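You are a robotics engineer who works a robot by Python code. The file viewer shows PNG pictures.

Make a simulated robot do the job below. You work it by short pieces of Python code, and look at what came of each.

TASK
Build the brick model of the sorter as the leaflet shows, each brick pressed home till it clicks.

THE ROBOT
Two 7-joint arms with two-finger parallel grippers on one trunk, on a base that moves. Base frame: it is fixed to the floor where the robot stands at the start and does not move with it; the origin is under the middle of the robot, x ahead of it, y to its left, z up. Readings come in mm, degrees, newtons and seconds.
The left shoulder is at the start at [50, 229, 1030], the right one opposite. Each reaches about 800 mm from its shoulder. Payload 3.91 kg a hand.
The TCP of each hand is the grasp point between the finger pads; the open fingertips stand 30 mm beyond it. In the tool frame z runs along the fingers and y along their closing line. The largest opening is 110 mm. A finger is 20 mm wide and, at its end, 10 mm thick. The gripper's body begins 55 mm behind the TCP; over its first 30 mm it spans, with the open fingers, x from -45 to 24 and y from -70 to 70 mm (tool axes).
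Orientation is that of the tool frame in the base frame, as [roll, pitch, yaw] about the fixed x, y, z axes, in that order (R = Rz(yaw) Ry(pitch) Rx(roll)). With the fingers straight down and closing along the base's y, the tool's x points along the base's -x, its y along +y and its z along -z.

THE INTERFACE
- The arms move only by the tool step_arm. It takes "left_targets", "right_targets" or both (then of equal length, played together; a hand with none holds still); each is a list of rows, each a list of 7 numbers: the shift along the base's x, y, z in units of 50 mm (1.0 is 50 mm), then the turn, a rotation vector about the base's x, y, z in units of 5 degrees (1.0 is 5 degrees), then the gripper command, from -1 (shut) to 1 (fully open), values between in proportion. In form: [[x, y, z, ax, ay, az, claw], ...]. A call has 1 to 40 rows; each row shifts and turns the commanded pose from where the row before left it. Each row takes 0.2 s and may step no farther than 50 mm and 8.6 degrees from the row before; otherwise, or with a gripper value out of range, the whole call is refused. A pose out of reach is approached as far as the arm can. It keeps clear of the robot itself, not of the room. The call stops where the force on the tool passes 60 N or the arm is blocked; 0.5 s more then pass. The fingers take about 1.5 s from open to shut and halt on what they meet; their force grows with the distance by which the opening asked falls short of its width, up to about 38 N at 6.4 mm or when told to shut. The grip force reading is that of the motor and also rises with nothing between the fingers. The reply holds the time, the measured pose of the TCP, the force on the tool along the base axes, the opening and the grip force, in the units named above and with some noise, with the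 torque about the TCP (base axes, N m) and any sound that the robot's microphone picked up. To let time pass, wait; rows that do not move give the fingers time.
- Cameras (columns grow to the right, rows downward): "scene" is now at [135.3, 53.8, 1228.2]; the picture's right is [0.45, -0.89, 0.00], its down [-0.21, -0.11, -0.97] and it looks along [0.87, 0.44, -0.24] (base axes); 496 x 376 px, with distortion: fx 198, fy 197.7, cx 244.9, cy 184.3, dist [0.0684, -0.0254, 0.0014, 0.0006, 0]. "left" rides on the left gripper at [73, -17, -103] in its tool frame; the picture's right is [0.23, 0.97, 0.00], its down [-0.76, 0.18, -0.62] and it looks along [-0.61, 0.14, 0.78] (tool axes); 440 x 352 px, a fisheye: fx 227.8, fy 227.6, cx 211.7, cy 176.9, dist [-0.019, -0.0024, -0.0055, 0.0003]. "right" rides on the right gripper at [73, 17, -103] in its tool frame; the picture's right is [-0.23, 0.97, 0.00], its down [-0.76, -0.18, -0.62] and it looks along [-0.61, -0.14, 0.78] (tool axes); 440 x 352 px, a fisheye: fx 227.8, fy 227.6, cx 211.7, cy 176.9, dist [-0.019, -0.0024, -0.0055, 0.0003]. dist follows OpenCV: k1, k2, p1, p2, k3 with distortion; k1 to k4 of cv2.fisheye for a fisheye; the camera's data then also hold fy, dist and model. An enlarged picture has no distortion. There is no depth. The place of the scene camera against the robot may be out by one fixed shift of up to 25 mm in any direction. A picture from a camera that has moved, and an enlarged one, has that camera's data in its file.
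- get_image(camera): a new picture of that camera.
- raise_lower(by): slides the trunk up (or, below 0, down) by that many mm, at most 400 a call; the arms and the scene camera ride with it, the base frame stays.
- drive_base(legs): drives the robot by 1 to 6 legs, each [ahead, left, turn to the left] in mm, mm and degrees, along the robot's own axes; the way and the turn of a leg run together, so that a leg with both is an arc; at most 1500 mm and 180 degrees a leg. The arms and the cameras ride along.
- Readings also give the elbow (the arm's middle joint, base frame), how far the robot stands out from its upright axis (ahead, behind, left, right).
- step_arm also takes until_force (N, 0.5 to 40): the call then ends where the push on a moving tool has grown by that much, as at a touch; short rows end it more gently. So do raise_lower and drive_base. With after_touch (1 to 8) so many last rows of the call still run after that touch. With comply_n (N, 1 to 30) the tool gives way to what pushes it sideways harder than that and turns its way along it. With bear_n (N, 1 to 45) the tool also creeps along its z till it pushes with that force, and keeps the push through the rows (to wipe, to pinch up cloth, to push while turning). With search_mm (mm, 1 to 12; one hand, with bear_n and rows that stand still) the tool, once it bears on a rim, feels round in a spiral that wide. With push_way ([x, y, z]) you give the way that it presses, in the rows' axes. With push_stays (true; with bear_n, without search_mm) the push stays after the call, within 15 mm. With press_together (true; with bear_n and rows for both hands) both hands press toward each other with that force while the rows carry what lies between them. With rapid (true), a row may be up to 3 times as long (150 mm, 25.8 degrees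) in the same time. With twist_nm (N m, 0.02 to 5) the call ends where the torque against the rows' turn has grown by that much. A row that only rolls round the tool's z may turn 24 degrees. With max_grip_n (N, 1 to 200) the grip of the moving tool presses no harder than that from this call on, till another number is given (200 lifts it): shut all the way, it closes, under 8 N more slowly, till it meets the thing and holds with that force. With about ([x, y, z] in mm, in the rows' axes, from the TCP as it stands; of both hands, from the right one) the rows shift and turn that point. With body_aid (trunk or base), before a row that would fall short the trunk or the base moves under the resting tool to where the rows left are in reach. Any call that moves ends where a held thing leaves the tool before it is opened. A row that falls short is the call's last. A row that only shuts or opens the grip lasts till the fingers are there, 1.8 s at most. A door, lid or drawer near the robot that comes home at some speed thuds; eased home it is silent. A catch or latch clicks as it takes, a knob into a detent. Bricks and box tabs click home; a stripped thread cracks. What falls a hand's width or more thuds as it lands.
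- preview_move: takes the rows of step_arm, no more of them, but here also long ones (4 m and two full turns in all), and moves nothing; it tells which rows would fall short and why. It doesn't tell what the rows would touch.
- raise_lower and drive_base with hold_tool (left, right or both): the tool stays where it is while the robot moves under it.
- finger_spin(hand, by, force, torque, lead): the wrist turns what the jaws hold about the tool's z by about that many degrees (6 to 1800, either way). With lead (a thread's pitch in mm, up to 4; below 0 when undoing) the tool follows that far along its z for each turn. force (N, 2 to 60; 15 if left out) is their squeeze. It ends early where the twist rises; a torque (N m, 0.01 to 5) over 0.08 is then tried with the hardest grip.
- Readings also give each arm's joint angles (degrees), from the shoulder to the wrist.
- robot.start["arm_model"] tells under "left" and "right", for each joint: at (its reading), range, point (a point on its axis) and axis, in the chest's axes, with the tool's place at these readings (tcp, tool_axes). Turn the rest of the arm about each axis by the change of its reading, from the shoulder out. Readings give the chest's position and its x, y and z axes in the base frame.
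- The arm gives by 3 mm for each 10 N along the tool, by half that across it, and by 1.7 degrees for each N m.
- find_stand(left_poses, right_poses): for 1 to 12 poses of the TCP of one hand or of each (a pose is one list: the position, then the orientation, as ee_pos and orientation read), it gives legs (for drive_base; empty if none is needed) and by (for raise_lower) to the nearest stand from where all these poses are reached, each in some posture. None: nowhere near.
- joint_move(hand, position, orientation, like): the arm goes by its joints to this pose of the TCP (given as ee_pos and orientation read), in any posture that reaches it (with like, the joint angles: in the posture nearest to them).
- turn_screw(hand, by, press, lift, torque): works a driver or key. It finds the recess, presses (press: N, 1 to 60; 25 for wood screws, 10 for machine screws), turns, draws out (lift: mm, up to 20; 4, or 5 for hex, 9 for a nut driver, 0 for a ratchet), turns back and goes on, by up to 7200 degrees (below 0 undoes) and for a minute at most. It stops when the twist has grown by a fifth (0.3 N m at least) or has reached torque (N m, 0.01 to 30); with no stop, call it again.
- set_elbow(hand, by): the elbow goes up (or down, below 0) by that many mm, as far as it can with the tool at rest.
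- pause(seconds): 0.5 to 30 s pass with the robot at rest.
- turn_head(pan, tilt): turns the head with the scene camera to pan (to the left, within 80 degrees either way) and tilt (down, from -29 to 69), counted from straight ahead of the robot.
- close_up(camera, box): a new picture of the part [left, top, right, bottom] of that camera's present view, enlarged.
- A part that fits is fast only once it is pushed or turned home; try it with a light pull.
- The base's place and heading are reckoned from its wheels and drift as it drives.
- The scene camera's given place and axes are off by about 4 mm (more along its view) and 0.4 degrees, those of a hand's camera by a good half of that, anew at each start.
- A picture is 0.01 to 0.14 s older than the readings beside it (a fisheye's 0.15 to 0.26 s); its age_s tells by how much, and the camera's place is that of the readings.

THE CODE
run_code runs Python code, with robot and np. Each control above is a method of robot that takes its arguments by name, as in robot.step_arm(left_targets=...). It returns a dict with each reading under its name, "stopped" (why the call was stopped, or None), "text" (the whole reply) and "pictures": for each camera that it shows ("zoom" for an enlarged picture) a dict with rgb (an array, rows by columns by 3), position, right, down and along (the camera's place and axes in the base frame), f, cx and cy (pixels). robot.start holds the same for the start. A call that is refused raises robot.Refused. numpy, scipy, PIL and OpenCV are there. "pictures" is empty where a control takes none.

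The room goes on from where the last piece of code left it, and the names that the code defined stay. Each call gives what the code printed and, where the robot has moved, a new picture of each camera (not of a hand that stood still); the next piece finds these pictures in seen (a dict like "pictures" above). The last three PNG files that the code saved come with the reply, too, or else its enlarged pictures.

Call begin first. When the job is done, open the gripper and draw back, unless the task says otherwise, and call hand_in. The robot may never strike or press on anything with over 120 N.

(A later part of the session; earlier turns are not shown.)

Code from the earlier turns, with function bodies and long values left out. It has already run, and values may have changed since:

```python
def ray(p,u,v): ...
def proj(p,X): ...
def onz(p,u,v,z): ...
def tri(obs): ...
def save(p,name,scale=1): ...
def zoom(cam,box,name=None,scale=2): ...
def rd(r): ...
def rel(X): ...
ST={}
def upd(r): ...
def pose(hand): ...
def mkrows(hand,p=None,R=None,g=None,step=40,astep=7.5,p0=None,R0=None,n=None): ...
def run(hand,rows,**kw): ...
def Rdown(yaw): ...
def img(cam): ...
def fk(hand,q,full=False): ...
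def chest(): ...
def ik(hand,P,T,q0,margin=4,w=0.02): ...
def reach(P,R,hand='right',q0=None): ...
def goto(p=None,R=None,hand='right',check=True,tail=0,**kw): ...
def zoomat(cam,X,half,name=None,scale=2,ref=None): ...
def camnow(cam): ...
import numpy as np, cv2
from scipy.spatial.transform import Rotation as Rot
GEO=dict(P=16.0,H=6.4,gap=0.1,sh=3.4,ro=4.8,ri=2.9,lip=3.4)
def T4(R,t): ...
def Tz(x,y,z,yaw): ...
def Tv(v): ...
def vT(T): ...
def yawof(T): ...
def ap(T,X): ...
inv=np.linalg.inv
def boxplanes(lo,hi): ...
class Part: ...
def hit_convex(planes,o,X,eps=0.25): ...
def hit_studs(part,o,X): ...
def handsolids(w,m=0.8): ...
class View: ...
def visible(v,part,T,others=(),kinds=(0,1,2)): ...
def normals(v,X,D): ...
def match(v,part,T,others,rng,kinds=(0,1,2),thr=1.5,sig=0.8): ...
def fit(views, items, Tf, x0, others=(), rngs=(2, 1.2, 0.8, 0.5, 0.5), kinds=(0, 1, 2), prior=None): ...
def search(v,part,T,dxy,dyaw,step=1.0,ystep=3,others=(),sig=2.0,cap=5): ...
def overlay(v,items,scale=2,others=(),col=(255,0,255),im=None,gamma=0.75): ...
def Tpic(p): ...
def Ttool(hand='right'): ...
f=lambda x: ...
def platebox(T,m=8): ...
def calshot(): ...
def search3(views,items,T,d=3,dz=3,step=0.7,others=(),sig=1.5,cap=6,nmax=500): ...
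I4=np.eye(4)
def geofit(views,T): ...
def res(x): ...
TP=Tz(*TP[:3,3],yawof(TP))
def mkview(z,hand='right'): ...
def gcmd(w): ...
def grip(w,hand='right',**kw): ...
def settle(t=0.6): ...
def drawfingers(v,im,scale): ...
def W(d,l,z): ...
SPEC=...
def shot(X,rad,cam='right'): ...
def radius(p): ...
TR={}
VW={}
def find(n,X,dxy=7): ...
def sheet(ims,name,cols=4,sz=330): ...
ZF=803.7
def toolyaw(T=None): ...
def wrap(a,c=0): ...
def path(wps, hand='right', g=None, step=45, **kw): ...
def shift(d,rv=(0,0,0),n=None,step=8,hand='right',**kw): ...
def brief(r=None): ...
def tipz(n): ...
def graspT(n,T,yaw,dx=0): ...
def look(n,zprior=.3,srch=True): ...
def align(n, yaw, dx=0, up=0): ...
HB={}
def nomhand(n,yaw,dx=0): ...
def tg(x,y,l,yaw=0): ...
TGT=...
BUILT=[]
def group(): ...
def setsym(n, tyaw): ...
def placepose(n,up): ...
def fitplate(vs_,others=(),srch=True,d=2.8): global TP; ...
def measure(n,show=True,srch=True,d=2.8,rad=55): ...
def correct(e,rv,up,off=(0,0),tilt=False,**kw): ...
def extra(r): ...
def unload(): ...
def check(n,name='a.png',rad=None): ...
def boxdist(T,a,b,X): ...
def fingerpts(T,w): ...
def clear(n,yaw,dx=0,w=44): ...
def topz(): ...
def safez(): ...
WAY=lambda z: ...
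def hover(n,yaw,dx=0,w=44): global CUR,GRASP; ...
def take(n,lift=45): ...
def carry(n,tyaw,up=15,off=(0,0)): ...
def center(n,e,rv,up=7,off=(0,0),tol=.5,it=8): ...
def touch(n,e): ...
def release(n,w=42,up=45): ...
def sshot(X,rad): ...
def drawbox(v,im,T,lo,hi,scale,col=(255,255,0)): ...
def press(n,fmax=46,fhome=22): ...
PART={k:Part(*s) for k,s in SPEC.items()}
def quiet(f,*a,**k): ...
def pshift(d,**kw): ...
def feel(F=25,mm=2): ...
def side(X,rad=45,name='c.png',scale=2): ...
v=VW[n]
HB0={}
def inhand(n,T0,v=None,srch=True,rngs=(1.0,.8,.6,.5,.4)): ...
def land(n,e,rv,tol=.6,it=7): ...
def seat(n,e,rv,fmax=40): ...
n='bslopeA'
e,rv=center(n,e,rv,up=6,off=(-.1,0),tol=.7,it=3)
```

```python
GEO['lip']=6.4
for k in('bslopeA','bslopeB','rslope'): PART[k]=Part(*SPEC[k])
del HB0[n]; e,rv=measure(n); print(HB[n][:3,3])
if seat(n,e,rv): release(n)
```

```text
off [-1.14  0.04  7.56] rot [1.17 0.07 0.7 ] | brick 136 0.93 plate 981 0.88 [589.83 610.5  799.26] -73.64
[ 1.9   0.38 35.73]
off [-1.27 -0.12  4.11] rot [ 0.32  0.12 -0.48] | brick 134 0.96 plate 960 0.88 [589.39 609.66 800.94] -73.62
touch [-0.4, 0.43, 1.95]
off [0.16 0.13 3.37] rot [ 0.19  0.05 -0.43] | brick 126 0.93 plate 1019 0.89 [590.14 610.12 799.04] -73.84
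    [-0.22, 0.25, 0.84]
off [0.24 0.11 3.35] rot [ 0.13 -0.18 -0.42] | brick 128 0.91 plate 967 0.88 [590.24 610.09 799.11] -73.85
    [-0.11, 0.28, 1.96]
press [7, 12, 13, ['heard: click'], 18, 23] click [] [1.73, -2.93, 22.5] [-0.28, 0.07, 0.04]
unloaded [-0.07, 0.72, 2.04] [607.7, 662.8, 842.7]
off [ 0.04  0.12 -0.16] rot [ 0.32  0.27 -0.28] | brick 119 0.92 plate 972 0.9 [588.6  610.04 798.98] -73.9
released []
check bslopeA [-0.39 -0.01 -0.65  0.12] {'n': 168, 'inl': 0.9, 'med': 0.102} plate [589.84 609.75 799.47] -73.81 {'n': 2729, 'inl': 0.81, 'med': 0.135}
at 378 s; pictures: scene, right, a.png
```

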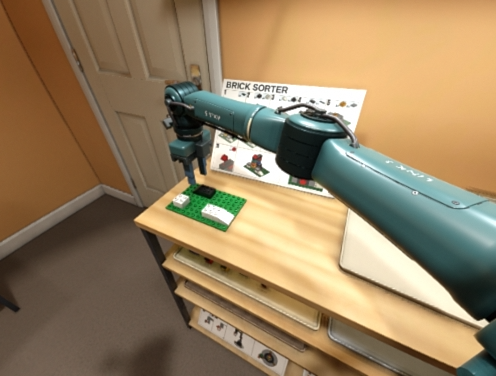

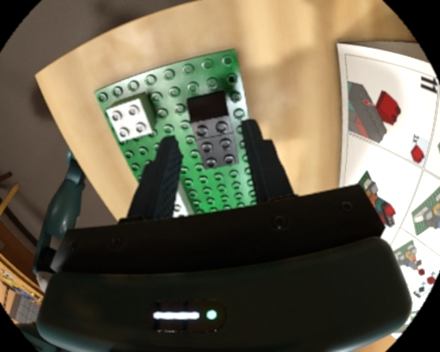

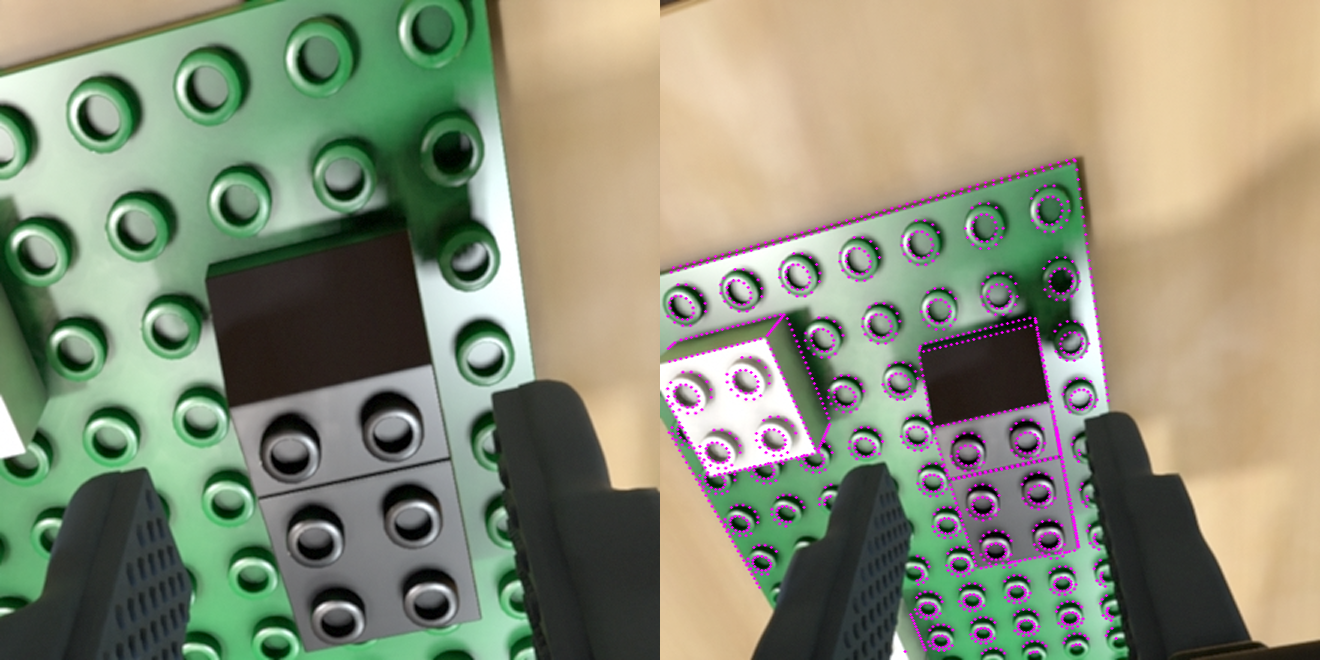

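```python
n='bslopeB'; hover(n,-3,dx=-1); take(n); e,rv=carry(n,-73.8,up=28,off=(2.5,0))
correct(e,rv,7,(1.5,0),until_force=5); settle(); e,rv=measure(n); print(ST['right_mean force'])
e,rv=center(n,e,rv,up=6,off=(.1,0),tol=.8,it=3); print(ST['right_mean force'])
```

```text
(-3, np.float64(17.4), 'orange', np.float64(10.3), 'ik', np.float64(0.0), array([ 100., -155.]))
look bslopeB [ 848.87 -120.5   803.  ] -3.2 {'n': 196, 'inl': 0.93, 'med': 0.071}
hover err [0.7  3.43 1.77] [-0.04  0.2  -0.24]
look bslopeB [ 849.03 -120.09  803.28] -3.4 {'n': 209, 'inl': 0.93, 'med': 0.085}
  down err [-1.18 -0.61 -3.18] [ 0.45 -0.16 -0.34] [-0.05, 0.08, -0.32]
look bslopeB [ 848.72 -120.29  803.5 ] -3.3 {'n': 208, 'inl': 0.94, 'med': 0.08}
  down err [ 0.03 -0.01  0.72] [-0.28 -0.09  0.09] [0.17, -0.1, 0.13]
  grip 30.3 37.9 [0.26, 0.09, 0.12] []
  lifted 30.3 [0.22, 0.12, -0.21] []
  in hand [-1.15  0.06 35.99] [ 0.06  0.06  0.29 -0.25 -0.74  0.05] {'n': 154, 'inl': 0.99, 'med': 0.032}
off [ 1.03 -0.26 25.28] rot [ 0.14 -0.74  0.16] | brick 153 0.93 plate 1313 0.88 [590.62 609.9  799.82] -73.94
off [3.6  0.15 8.12] rot [-0.26 -0.57 -0.26] | brick 130 0.94 plate 1321 0.87 [590.22 609.54 799.34] -73.9
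[-0.16, -0.16, 0.03]
off [ 0.19 -0.56  6.19] rot [-0.46 -0.4  -0.4 ] | brick 126 0.92 plate 1319 0.89 [591.12 609.53 799.33] -73.94
[0.29, 0.07, 0.11]
at 398 s; pictures: scene, right, b.png, a.png
```

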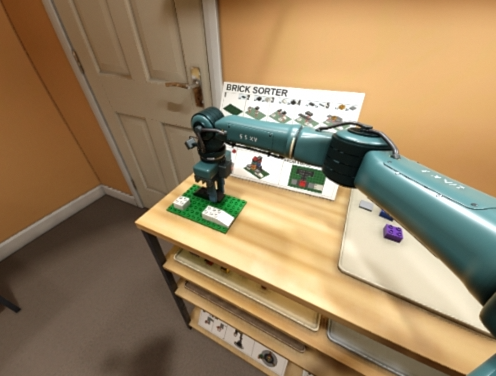

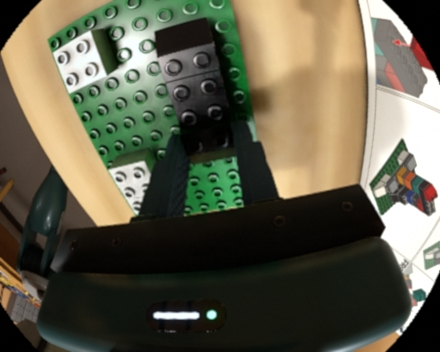

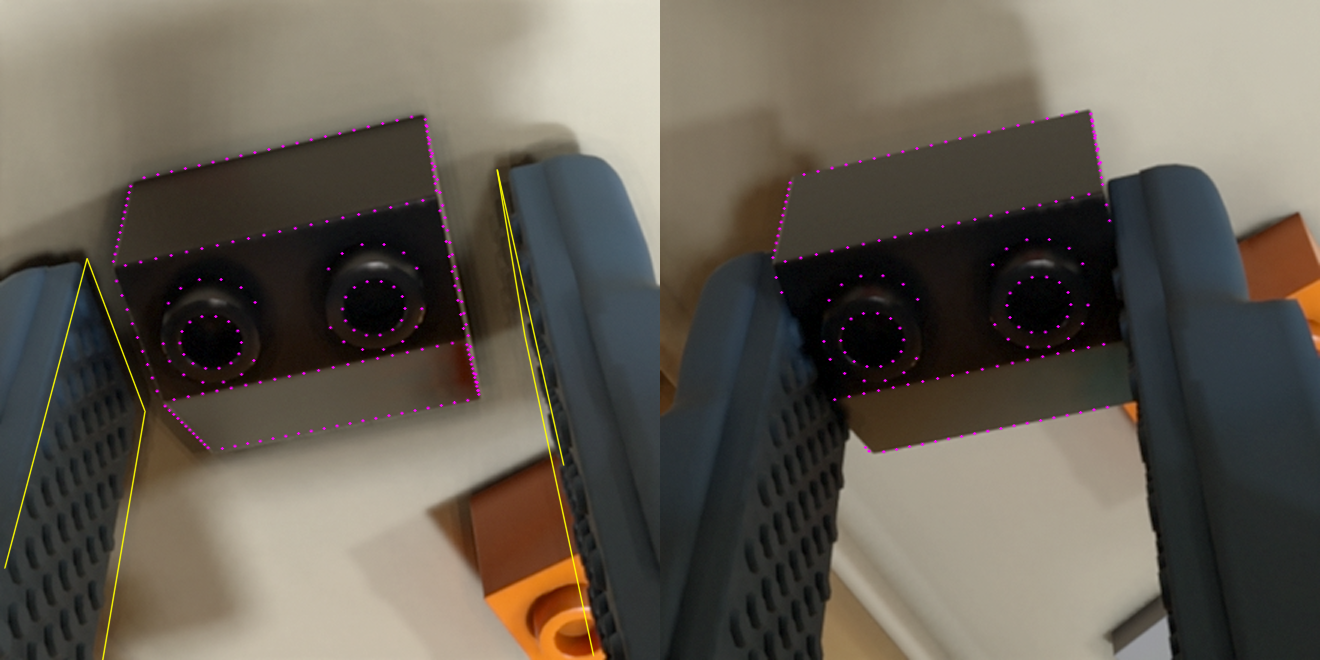

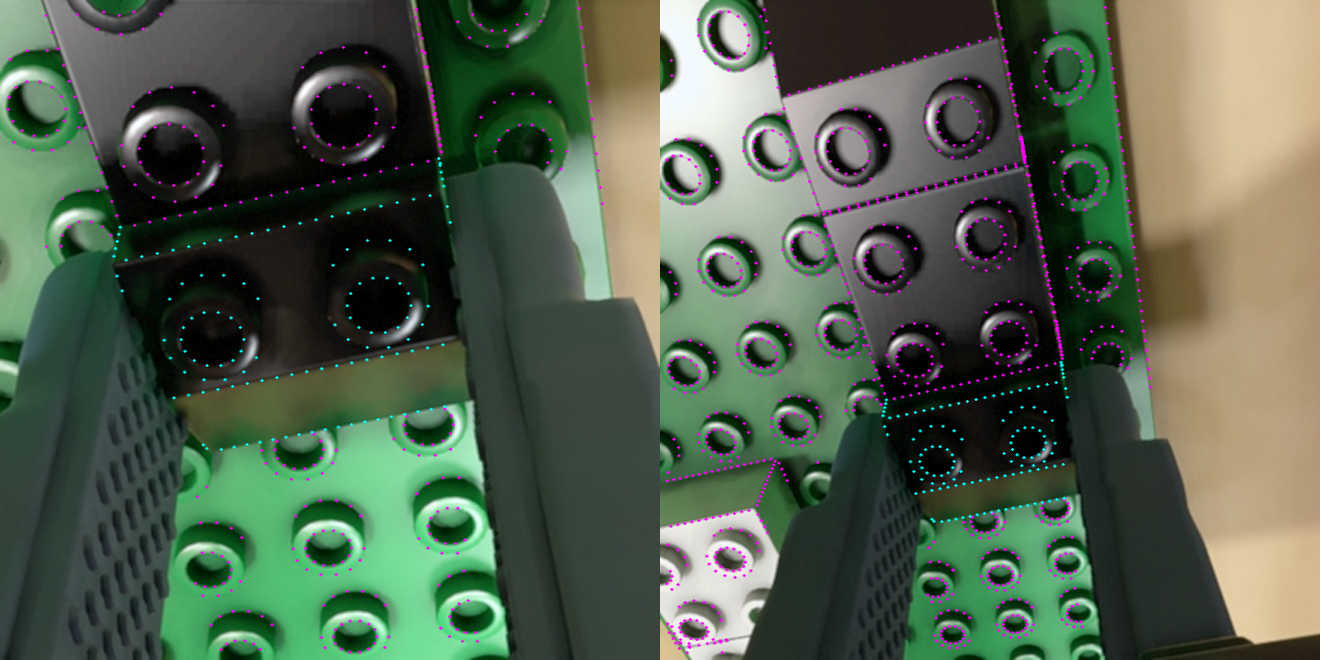

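```python
if seat(n,e,rv): release(n)
```

```text
off [0.27 0.17 3.49] rot [ 0.14 -0.58  0.55] | brick 110 0.92 plate 1301 0.89 [589.31 608.7  800.03] -73.88
touch [1.0, 0.42, 2.2]
press [8, 11, 12, ['heard: click'], 16, 22, 25] click [] [2.93, -1.58, 24.71] [-0.23, 0.02, 0.05]
unloaded [0.22, -0.3, 2.33] [624.4, 604.0, 842.1]
off [0.32 0.11 0.1 ] rot [-0.07 -0.38 -0.23] | brick 113 0.96 plate 1291 0.87 [589.49 610.22 799.86] -73.85
released []
check bslopeB [ 0.29  0.02 -0.41 -0.22] {'n': 163, 'inl': 0.93, 'med': 0.096} plate [589.86 609.36 799.77] -73.95 {'n': 2897, 'inl': 0.8, 'med': 0.129}
at 414 s; pictures: scene, right, a.png
```

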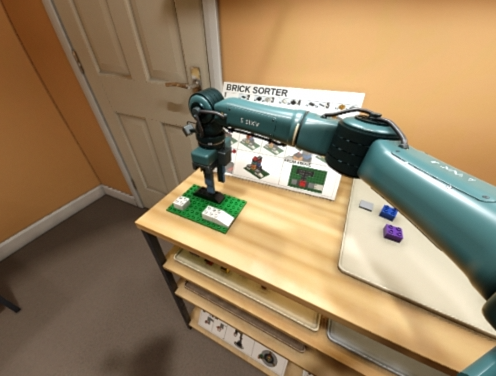

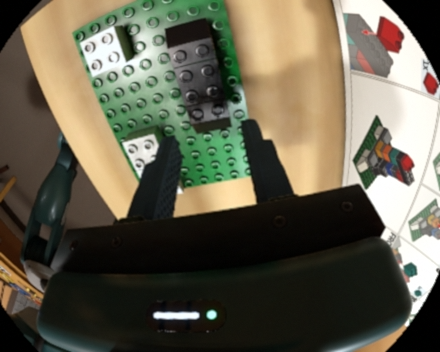

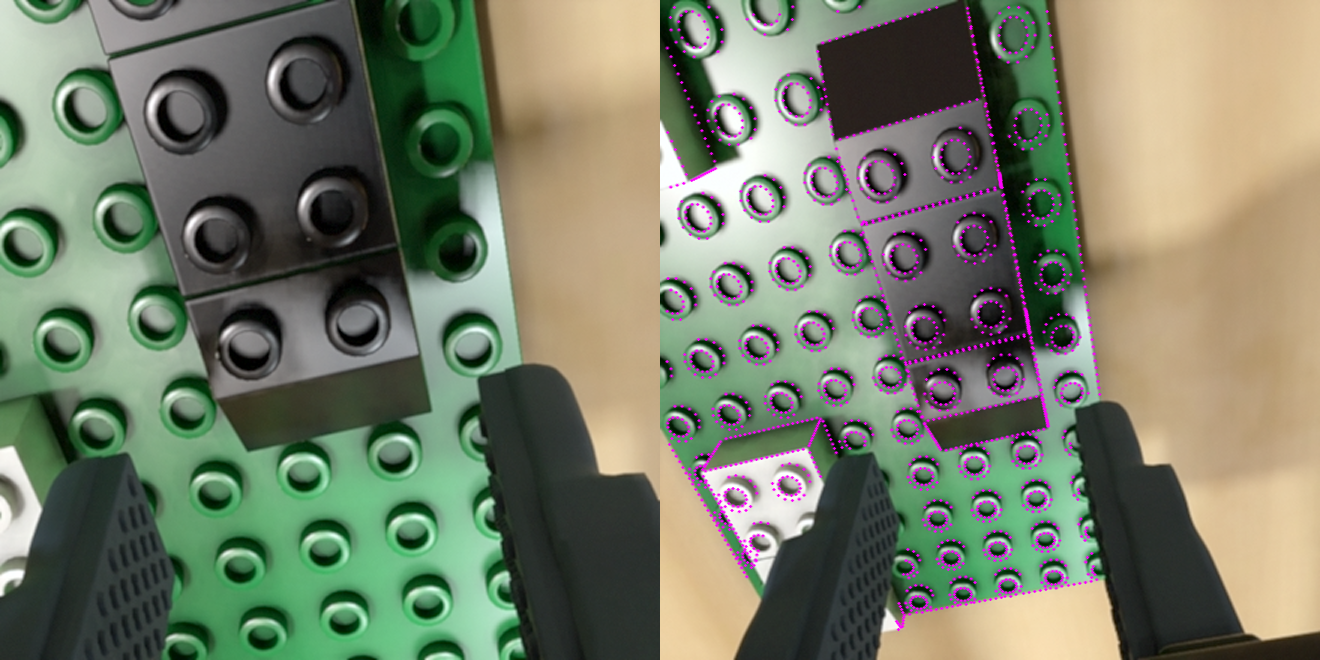

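```python
def shots(p,T):
    # enlargements that cover the part
    if p.nx<4: vs_=[shot(ap(T,np.array([0,0,p.h/2])),radius(p)+2)]
    else:
        c=ap(T,np.array([0,0,p.h/2])); ax=T[:3,0]*np.sign(T[:3,0]@Ttool()[:3,0])
        vs_=[shot(c+ax*(p.a-20),32),shot(c-ax*12,34)]
    for v in vs_[1:]: v.T=vs_[0].T; v.Ttool=vs_[0].Ttool
    return vs_
def look(n,zprior=.3):
    p=PART[n]; vs_=shots(p,TR[n]); v=vs_[0]; T=TR[n].copy(); T[2,3]=ZF
    oth=[(PART[k],TR[k]) for k in TR if k!=n and np.linalg.norm(TR[k][:2,3]-T[:2,3])<110]
    s,T=search(v,p,T,4.8,4 if p.nx<4 else 2,step=.8,ystep=2 if p.nx<4 else 1,others=oth,sig=2.5,cap=4)
    s,T=search3(vs_,[(p,I4)],T,1.5,2.5,step=.5,others=oth)
    x,info=fit(vs_,[(p,I4)],lambda x:T@Tz(*x),np.zeros(4),others=oth,rngs=(1.2,1,.7,.5,.4),prior=lambda x:(T[2,3]+x[2:3]-ZF)*zprior)
    TR[n]=T@Tz(*x); VW[n]=v; print('look',n,TR[n][:3,3],round(yawof(TR[n]),1),info); assert info['inl']>.7
    return v
def inhand(n,T0,v=None,srch=True,rngs=(1.0,.8,.6,.5,.4)):
    global LASTV
    p=PART[n]; vs_=shots(p,Ttool()@T0); v=vs_[0]; LASTV=vs_
    T=v.Ttool@T0; oth=[(PART[k],TP@TGT[k]) for k in BUILT]
    if srch and n not in HB0: s,T=search3(vs_,[(p,I4)],T,1.5,1.5,step=.5,others=oth)
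    rayd=np.array([-73,-17,130.]); rayd/=np.linalg.norm(rayd)
    def pri(x):
        H=inv(v.Ttool)@T@Tv(x); r=list(np.rad2deg(H[:2,2])*.5)
        if n in HB0: r+=[(H[:3,3]-HB0[n][:3,3])@rayd*.15]*30
        return np.array(r)
    x,info=fit(vs_,[(p,I4)],lambda x:T@Tv(x),np.zeros(6),others=oth,rngs=rngs,prior=pri)
    H=inv(v.Ttool)@T@Tv(x)
    if n not in HB0: HB0[n]=H
    return H,v,info
def measure(n,show=True,srch=True,d=2.8,rad=55,at=None):
    H,v1,i1=inhand(n,HB[n],srch=srch); HB[n]=H; Tb=v1.Ttool@H
    X=ap(TP@TGT[n],np.zeros(3))+v1.Ttool[:3,0]*12 if at is None else ap(TP,np.array(at,float))
    v2=shot(X,max(rad,min(radius(PART[n])+10,70))); v2.T=v1.T; v2.Ttool=v1.Ttool
    T,i2=fitplate(LASTV+[v2],[(PART[n],Tb)],srch,d)
    E=inv(T)@Tb; e=E[:3,3]-TGT[n][:3,3]; rv=np.rad2deg(Rot.from_matrix(E[:3,:3]@TGT[n][:3,:3].T).as_rotvec())
    print('off',e,'rot',rv,'| brick',i1['n'],i1['inl'],'plate',i2['n'],i2['inl'],TP[:3,3],round(yawof(TP),2))
    if show:
        G=[(p,T@t) for p,t in group()]
        save(np.hstack([overlay(v,[(PART[n],Tb)],1.5,others=G,col=(0,255,255),im=overlay(v,G,1.5,others=[(PART[n],Tb)])) for v in(v1,v2)]),'a.png')
    return e,rv
n='plate28'; hover(n,-79)
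```

```text
(-79, np.float64(92.2), 'rslope', np.float64(33.5), 'ik', np.float64(0.0), array([ 50., -69.]))
look plate28 [1042.04  139.51  804.54] -78.9 {'n': 720, 'inl': 0.96, 'med': 0.069}
hover err [-0.05 -0.12 -0.91] [ 0.04 -0.03  0.11]
at 419 s; pictures: scene, right, b.png
```

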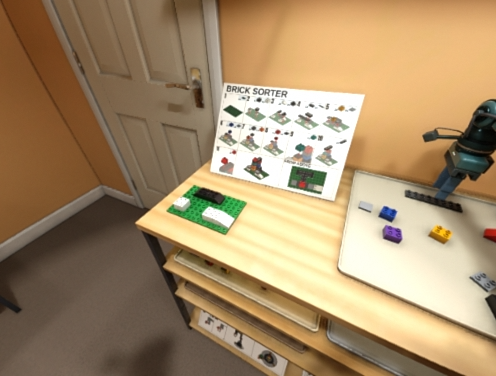

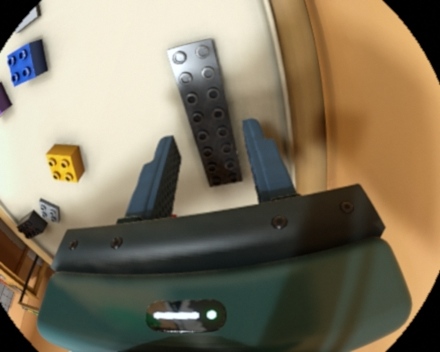

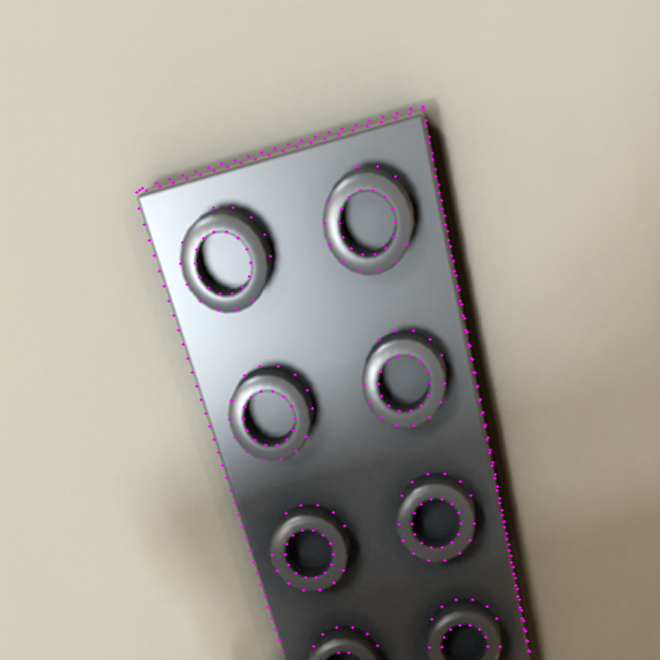

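```python
take(n); e,rv=carry(n,-73.9,up=16)
```

```text
look plate28 [1043.85  141.14  804.56] -79.0 {'n': 715, 'inl': 0.97, 'med': 0.065}
  down err [ 1.16  0.59 -2.38] [0.03 0.13 0.04] [-0.18, -0.13, 0.1]
look plate28 [1042.25  141.04  804.63] -79.1 {'n': 706, 'inl': 0.96, 'med': 0.062}
  down err [0.38 0.06 0.68] [0.12 0.17 0.02] [0.22, 0.11, 0.1]
look plate28 [1042.27  141.03  804.85] -79.1 {'n': 717, 'inl': 0.94, 'med': 0.067}
  down err [0.39 0.14 0.81] [0.12 0.18 0.07] [-0.03, 0.09, -0.19]
  grip 30.7 38.0 [-0.08, -0.08, 0.69] []
  lifted 30.7 [-0.18, 0.26, -0.36] []
  in hand [-0.57  0.19 31.85] [ 0.71  0.19 -1.35  0.81 -1.27  0.14] {'n': 605, 'inl': 0.96, 'med': 0.067}
off [ 1.59  1.88 18.04] rot [ 0.8  -0.74 -0.08] | brick 577 0.9 plate 2122 0.73 [588.27 609.61 798.81] -73.95
at 432 s; pictures: scene, right, b.png, a.png
```

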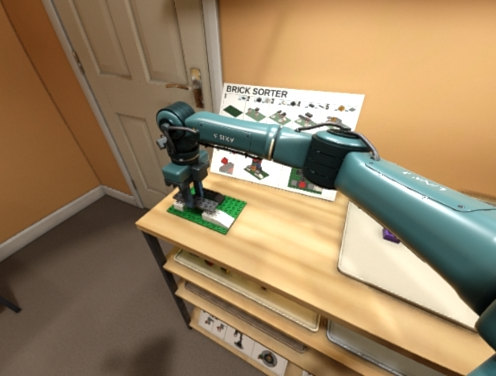

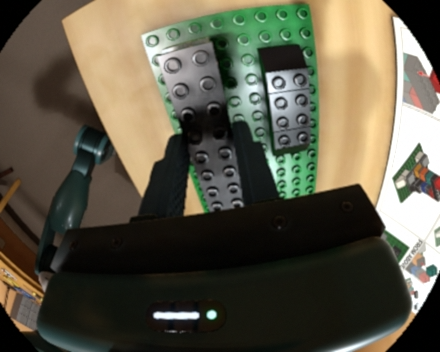

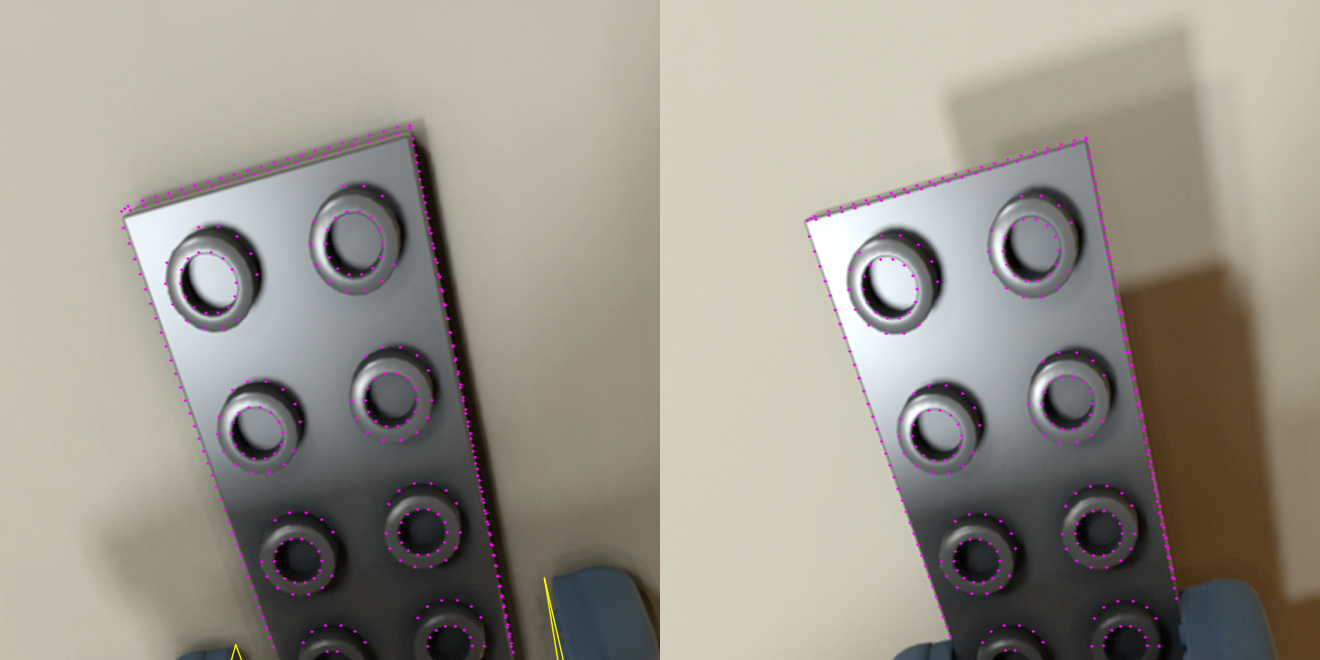

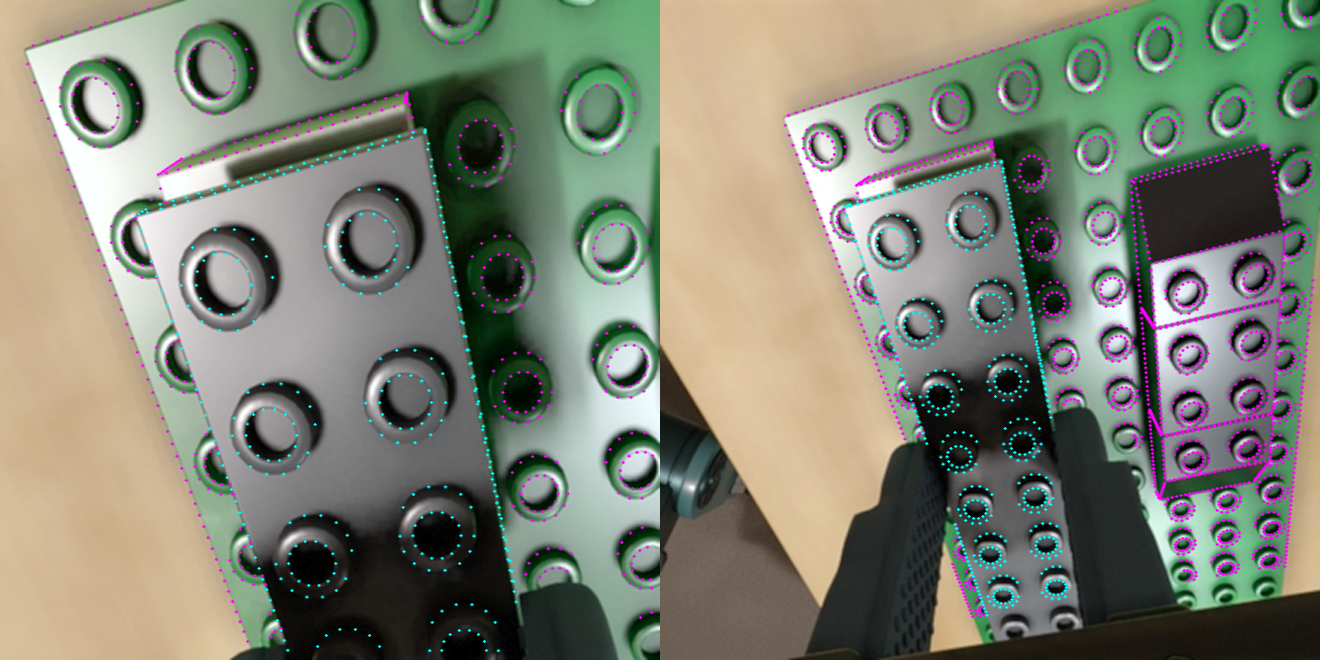

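```python
e,rv=center(n,e,rv,up=6.5,tol=.7,it=4); good,e,rv=land(n,e,rv); print(good)
v=side([-16,-32,25],85)
```

```text
off [ 0.8  -0.03  6.24] rot [ 0.93 -0.81  0.03] | brick 591 0.9 plate 2048 0.72 [590.21 608.94 799.94] -73.82
off [-0.18 -0.44  6.47] rot [ 0.6  -0.87  0.08] | brick 581 0.9 plate 2075 0.74 [589.5  609.44 799.07] -73.85
off [ 0.31 -0.2   3.46] rot [ 0.95 -0.79  0.13] | brick 566 0.91 plate 2093 0.75 [589.13 610.05 799.44] -73.87
touch [0.47, -1.0, 2.13]
True
at 436 s; pictures: scene, right, a.png, c.png
```

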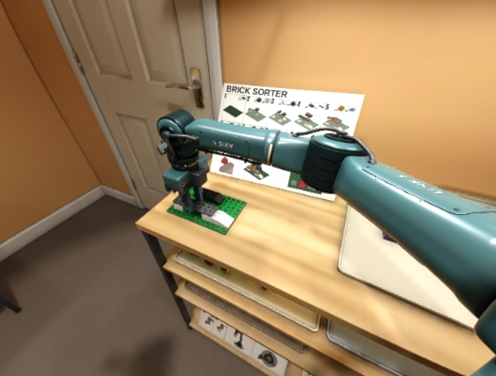

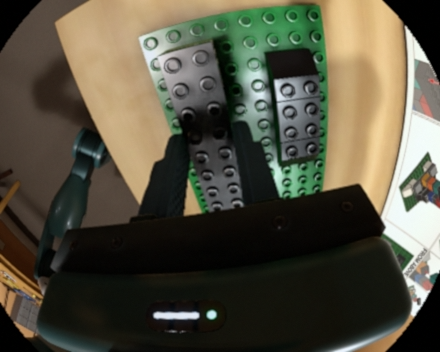

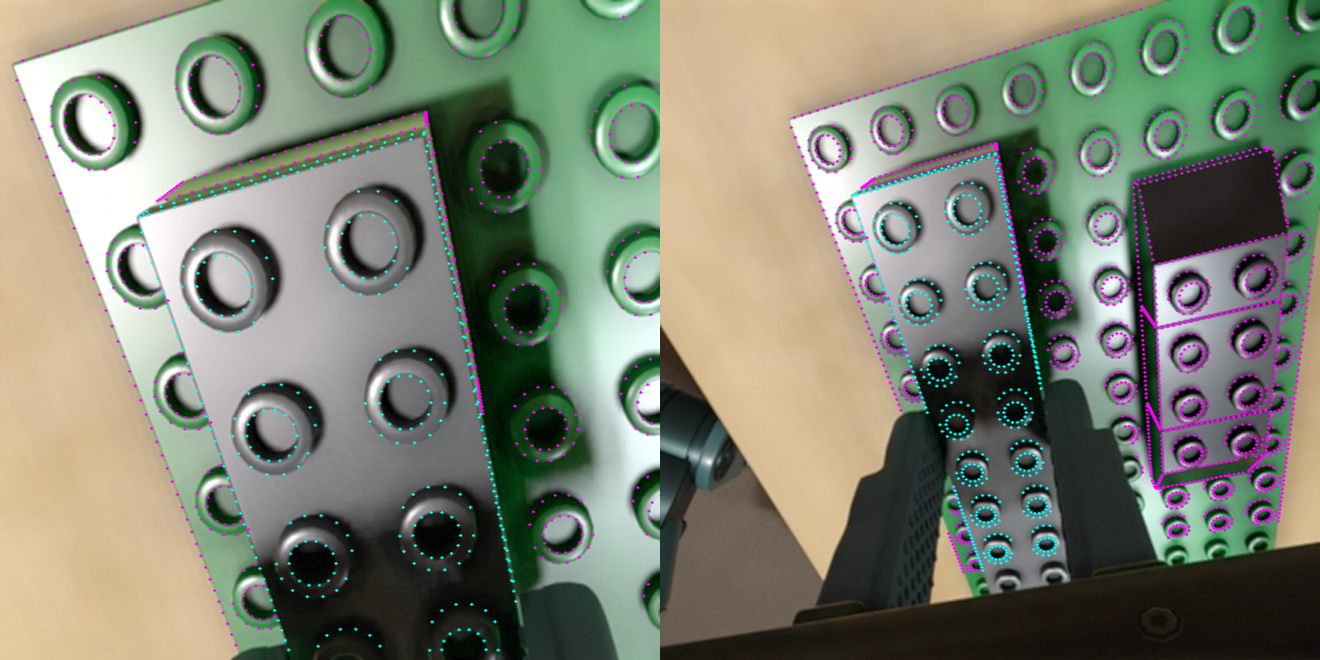

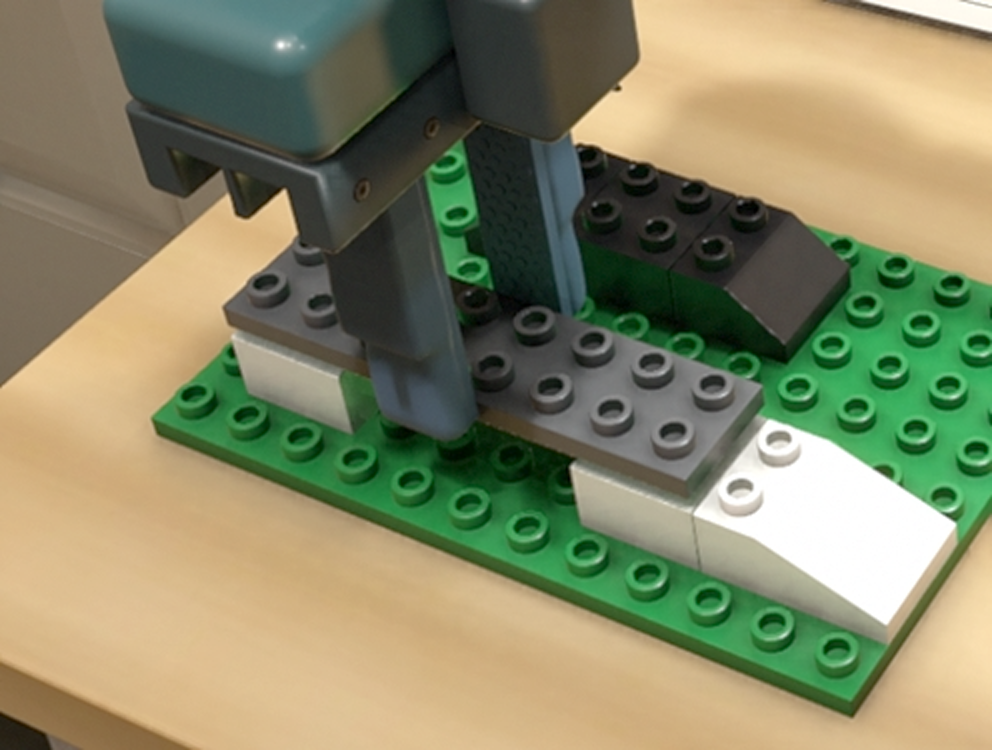

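```python
ok=press(n,45,fhome=30); v=side([-16,-32,25],85); unload(); e,rv=measure(n,d=4.2); print(HB[n][:3,3])
```

```text
press [7, 11, 16, 16, ['heard: click'], 23, 24, 27, 30, 32] click [] [3.16, -3.71, 31.12] [-0.1, -0.11, 0.03]
unloaded [-0.74, 0.61, 2.95] [553.4, 617.2, 857.8]
off [ 0.25 -0.13 -0.4 ] rot [ 0.64 -0.35  0.22] | brick 563 0.9 plate 2083 0.75 [588.26 610.02 799.53] -73.98
[-0.48  0.13 31.35]
at 450 s; pictures: scene, right, c.png, a.png
```

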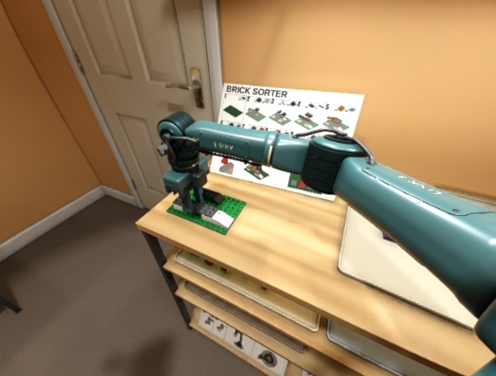

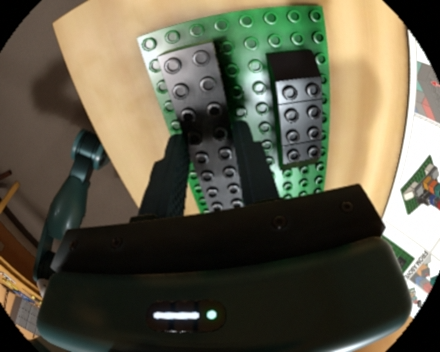

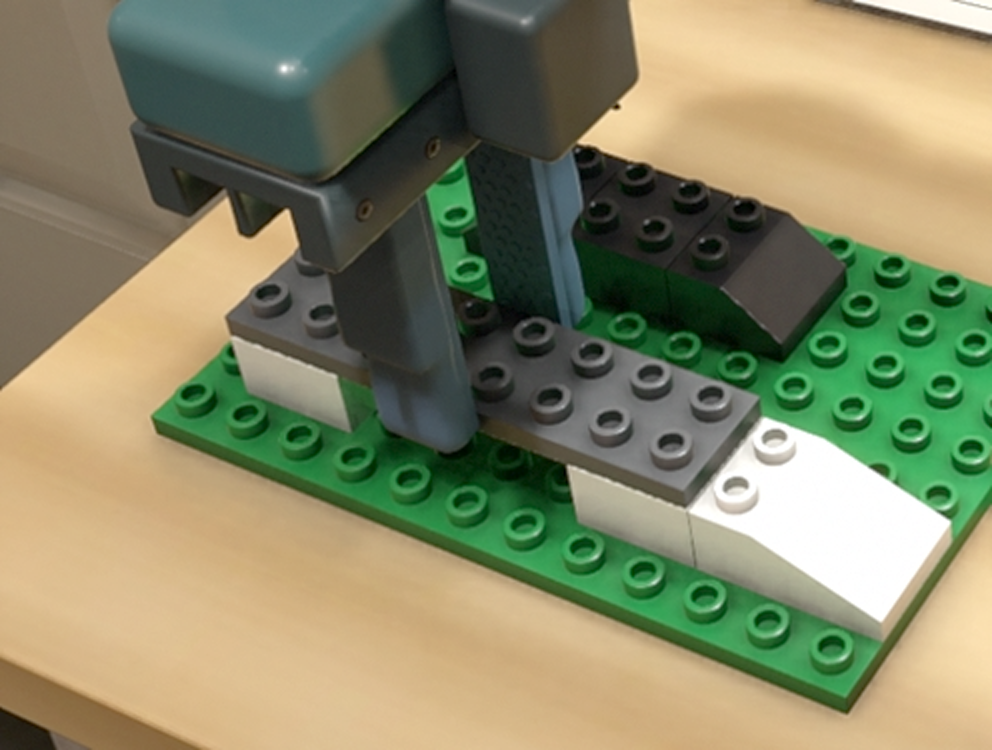

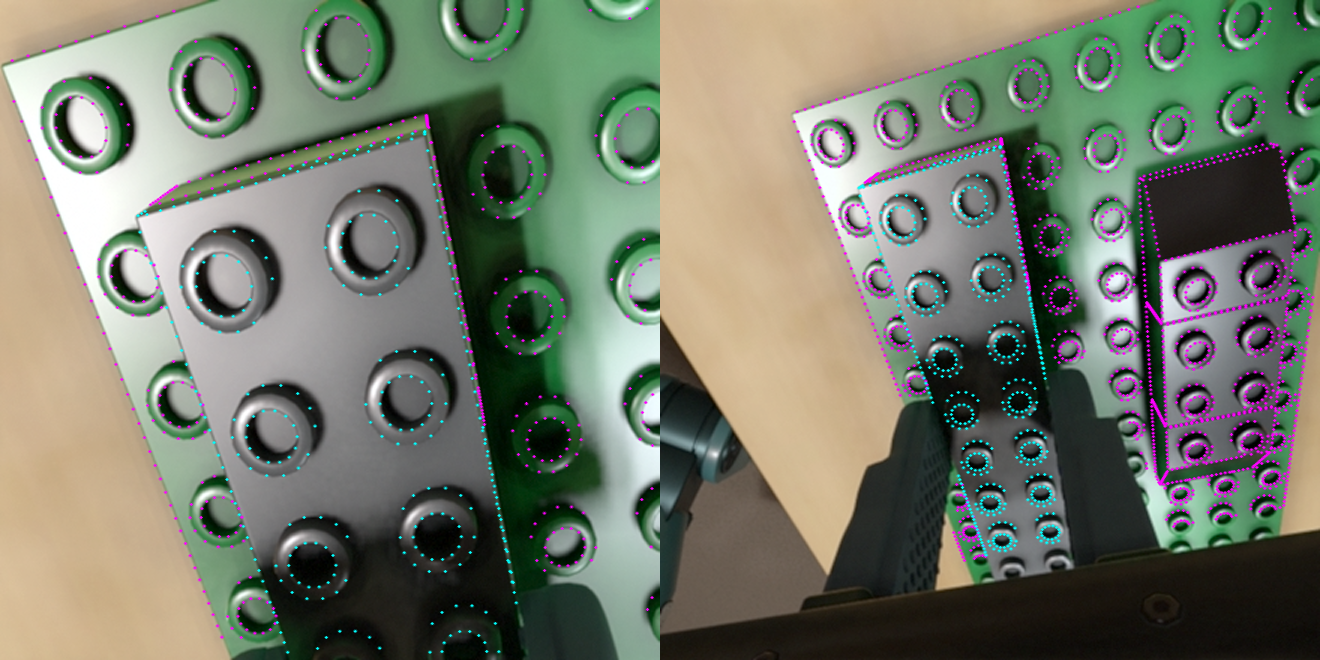

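```python
release(n)
n='black24'; hover(n,24); take(n); e,rv=carry(n,-73.9,up=16); e,rv=center(n,e,rv,up=6.5,tol=.7,it=4)
```

```text
released []
check plate28 [ 0.25 -0.05 -0.51 -0.06] {'n': 656, 'inl': 0.59, 'med': 0.201} plate [589.5  610.05 800.14] -73.95 {'n': 5384, 'inl': 0.66, 'med': 0.173}
(24, np.float64(40.3), 'gplate', np.float64(32.2), 'ik', np.float64(0.0), array([ 130., -152.]))
look black24 [757.88   5.   802.62] 24.2 {'n': 646, 'inl': 0.95, 'med': 0.089}
hover err [-2.43  1.02  0.05] [-0.12 -0.12  0.27]
look black24 [757.46   4.84 803.13] 24.2 {'n': 633, 'inl': 0.94, 'med': 0.076}
  down err [ 0.75 -2.75 -1.58] [-0.13 -0.1  -0.25] [-0.21, 0.06, -0.01]
look black24 [757.87   4.79 802.98] 24.2 {'n': 639, 'inl': 0.95, 'med': 0.077}
  down err [ 0.83 -0.66 -0.42] [-0.07 -0.09 -0.21] [0.0, -0.25, 0.15]
  grip 30.3 37.8 [0.12, -0.21, -0.3] []
  lifted 30.3 [0.1, -0.14, -0.11] []
  in hand [-0.73  0.43 37.14] [ 0.22  0.43  0.28  0.72 -0.57  0.24] {'n': 447, 'inl': 0.95, 'med': 0.062}
off [ 1.16  0.28 15.17] rot [ 0.93 -0.31 -0.14] | brick 470 0.95 plate 1215 0.82 [588.35 609.84 800.58] -73.95
off [0.16 1.32 5.92] rot [ 0.55 -0.46 -0.16] | brick 469 0.96 plate 1145 0.86 [588.07 610.91 799.31] -74.03
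off [0.1  0.66 6.13] rot [ 0.52 -0.49 -0.16] | brick 462 0.97 plate 1180 0.82 [588.6  609.77 800.32] -73.98
at 472 s; pictures: scene, right, b.png, a.png
```

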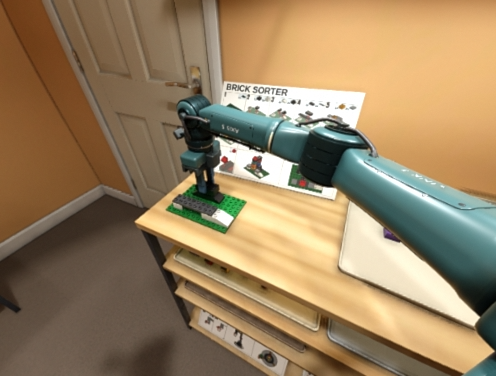

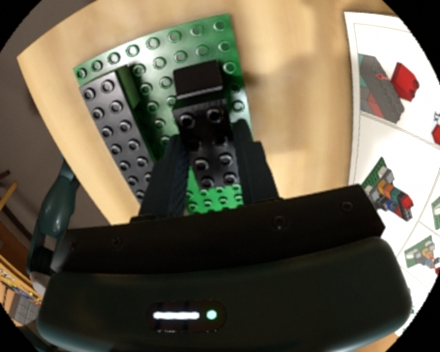

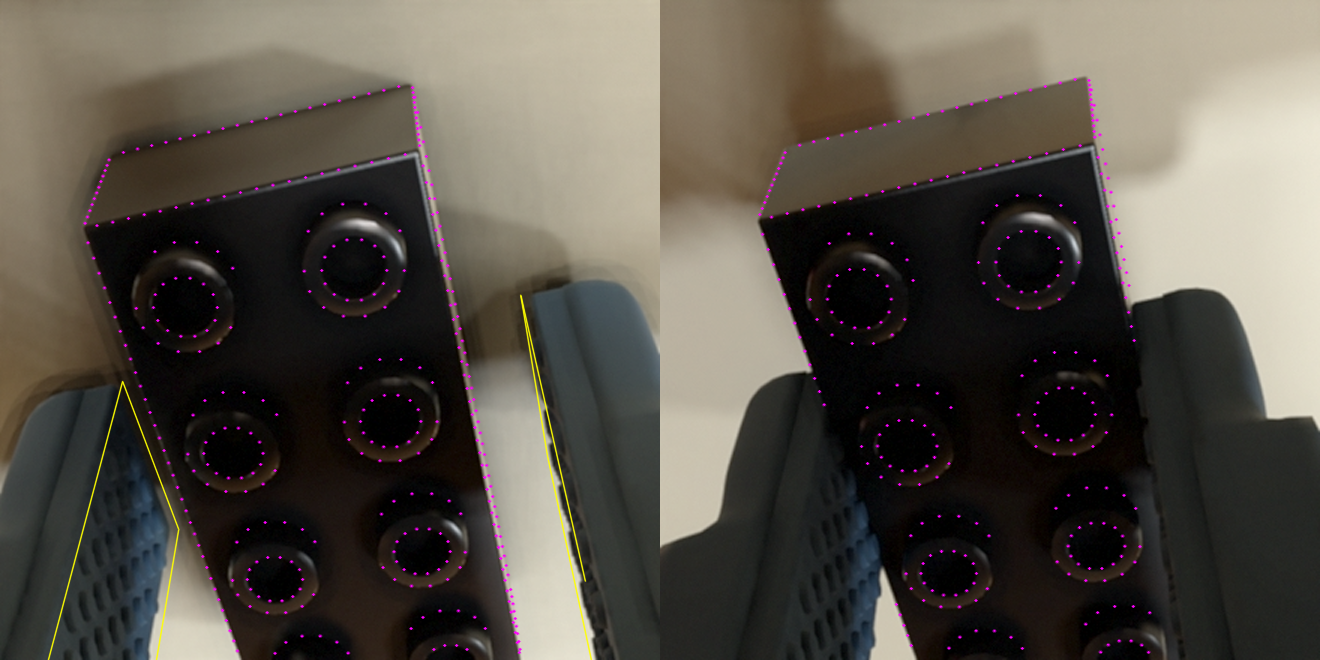

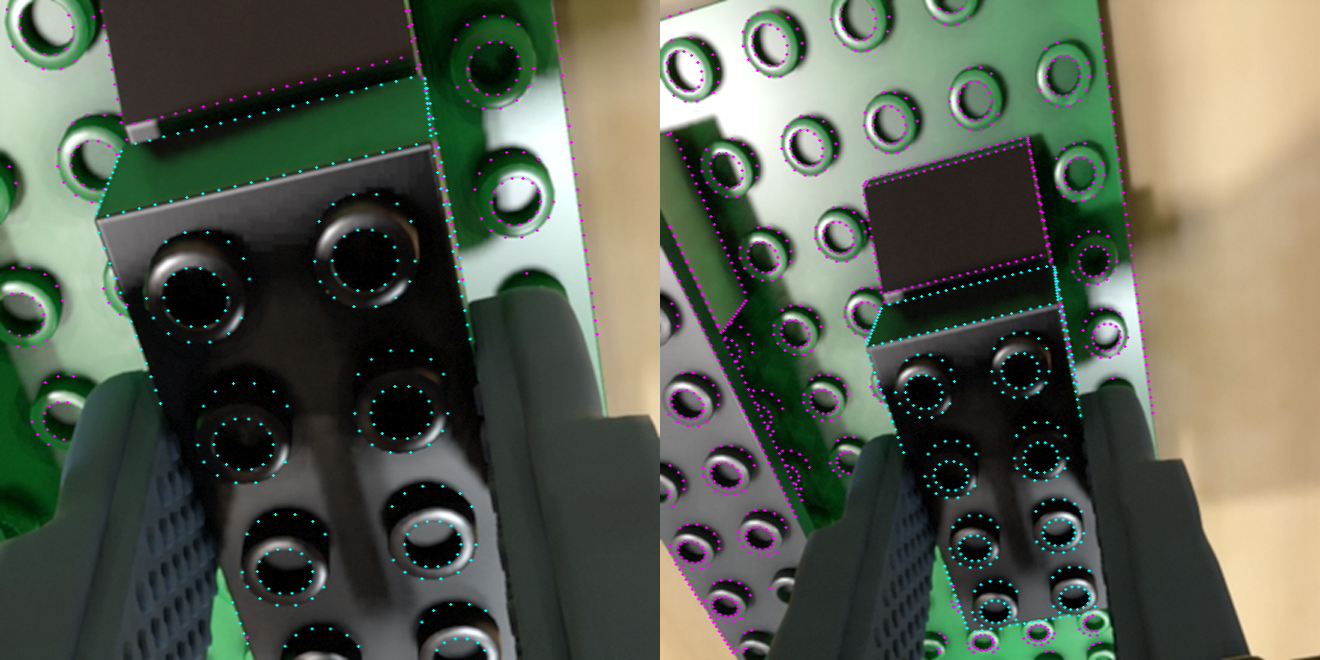

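```python
if seat(n,e,rv,fmax=45): release(n)
v=side([-16,20,25],85)
```

```text
off [0.3  0.08 3.22] rot [ 0.86 -0.37  0.07] | brick 475 0.96 plate 1229 0.87 [588.72 609.69 799.72] -74.15
touch [0.51, 0.01, 2.72]
press [7, 13, 17, 18, 22, 24, 27, ['heard: click']] click [] [1.8, -2.49, 27.07] [-0.33, 0.0, 0.05]
unloaded [0.49, -0.37, 3.45] [614.1, 634.2, 863.5]
off [ 0.35  0.1  -0.42] rot [ 0.91 -0.49  0.12] | brick 461 0.95 plate 1237 0.87 [588.76 609.47 799.86] -74.08
released []
check black24 [ 0.15 -0.07 -0.35  0.06] {'n': 384, 'inl': 0.71, 'med': 0.132} plate [589.53 610.56 799.83] -74.08 {'n': 3991, 'inl': 0.73, 'med': 0.143}
at 490 s; pictures: scene, right, a.png, c.png
```

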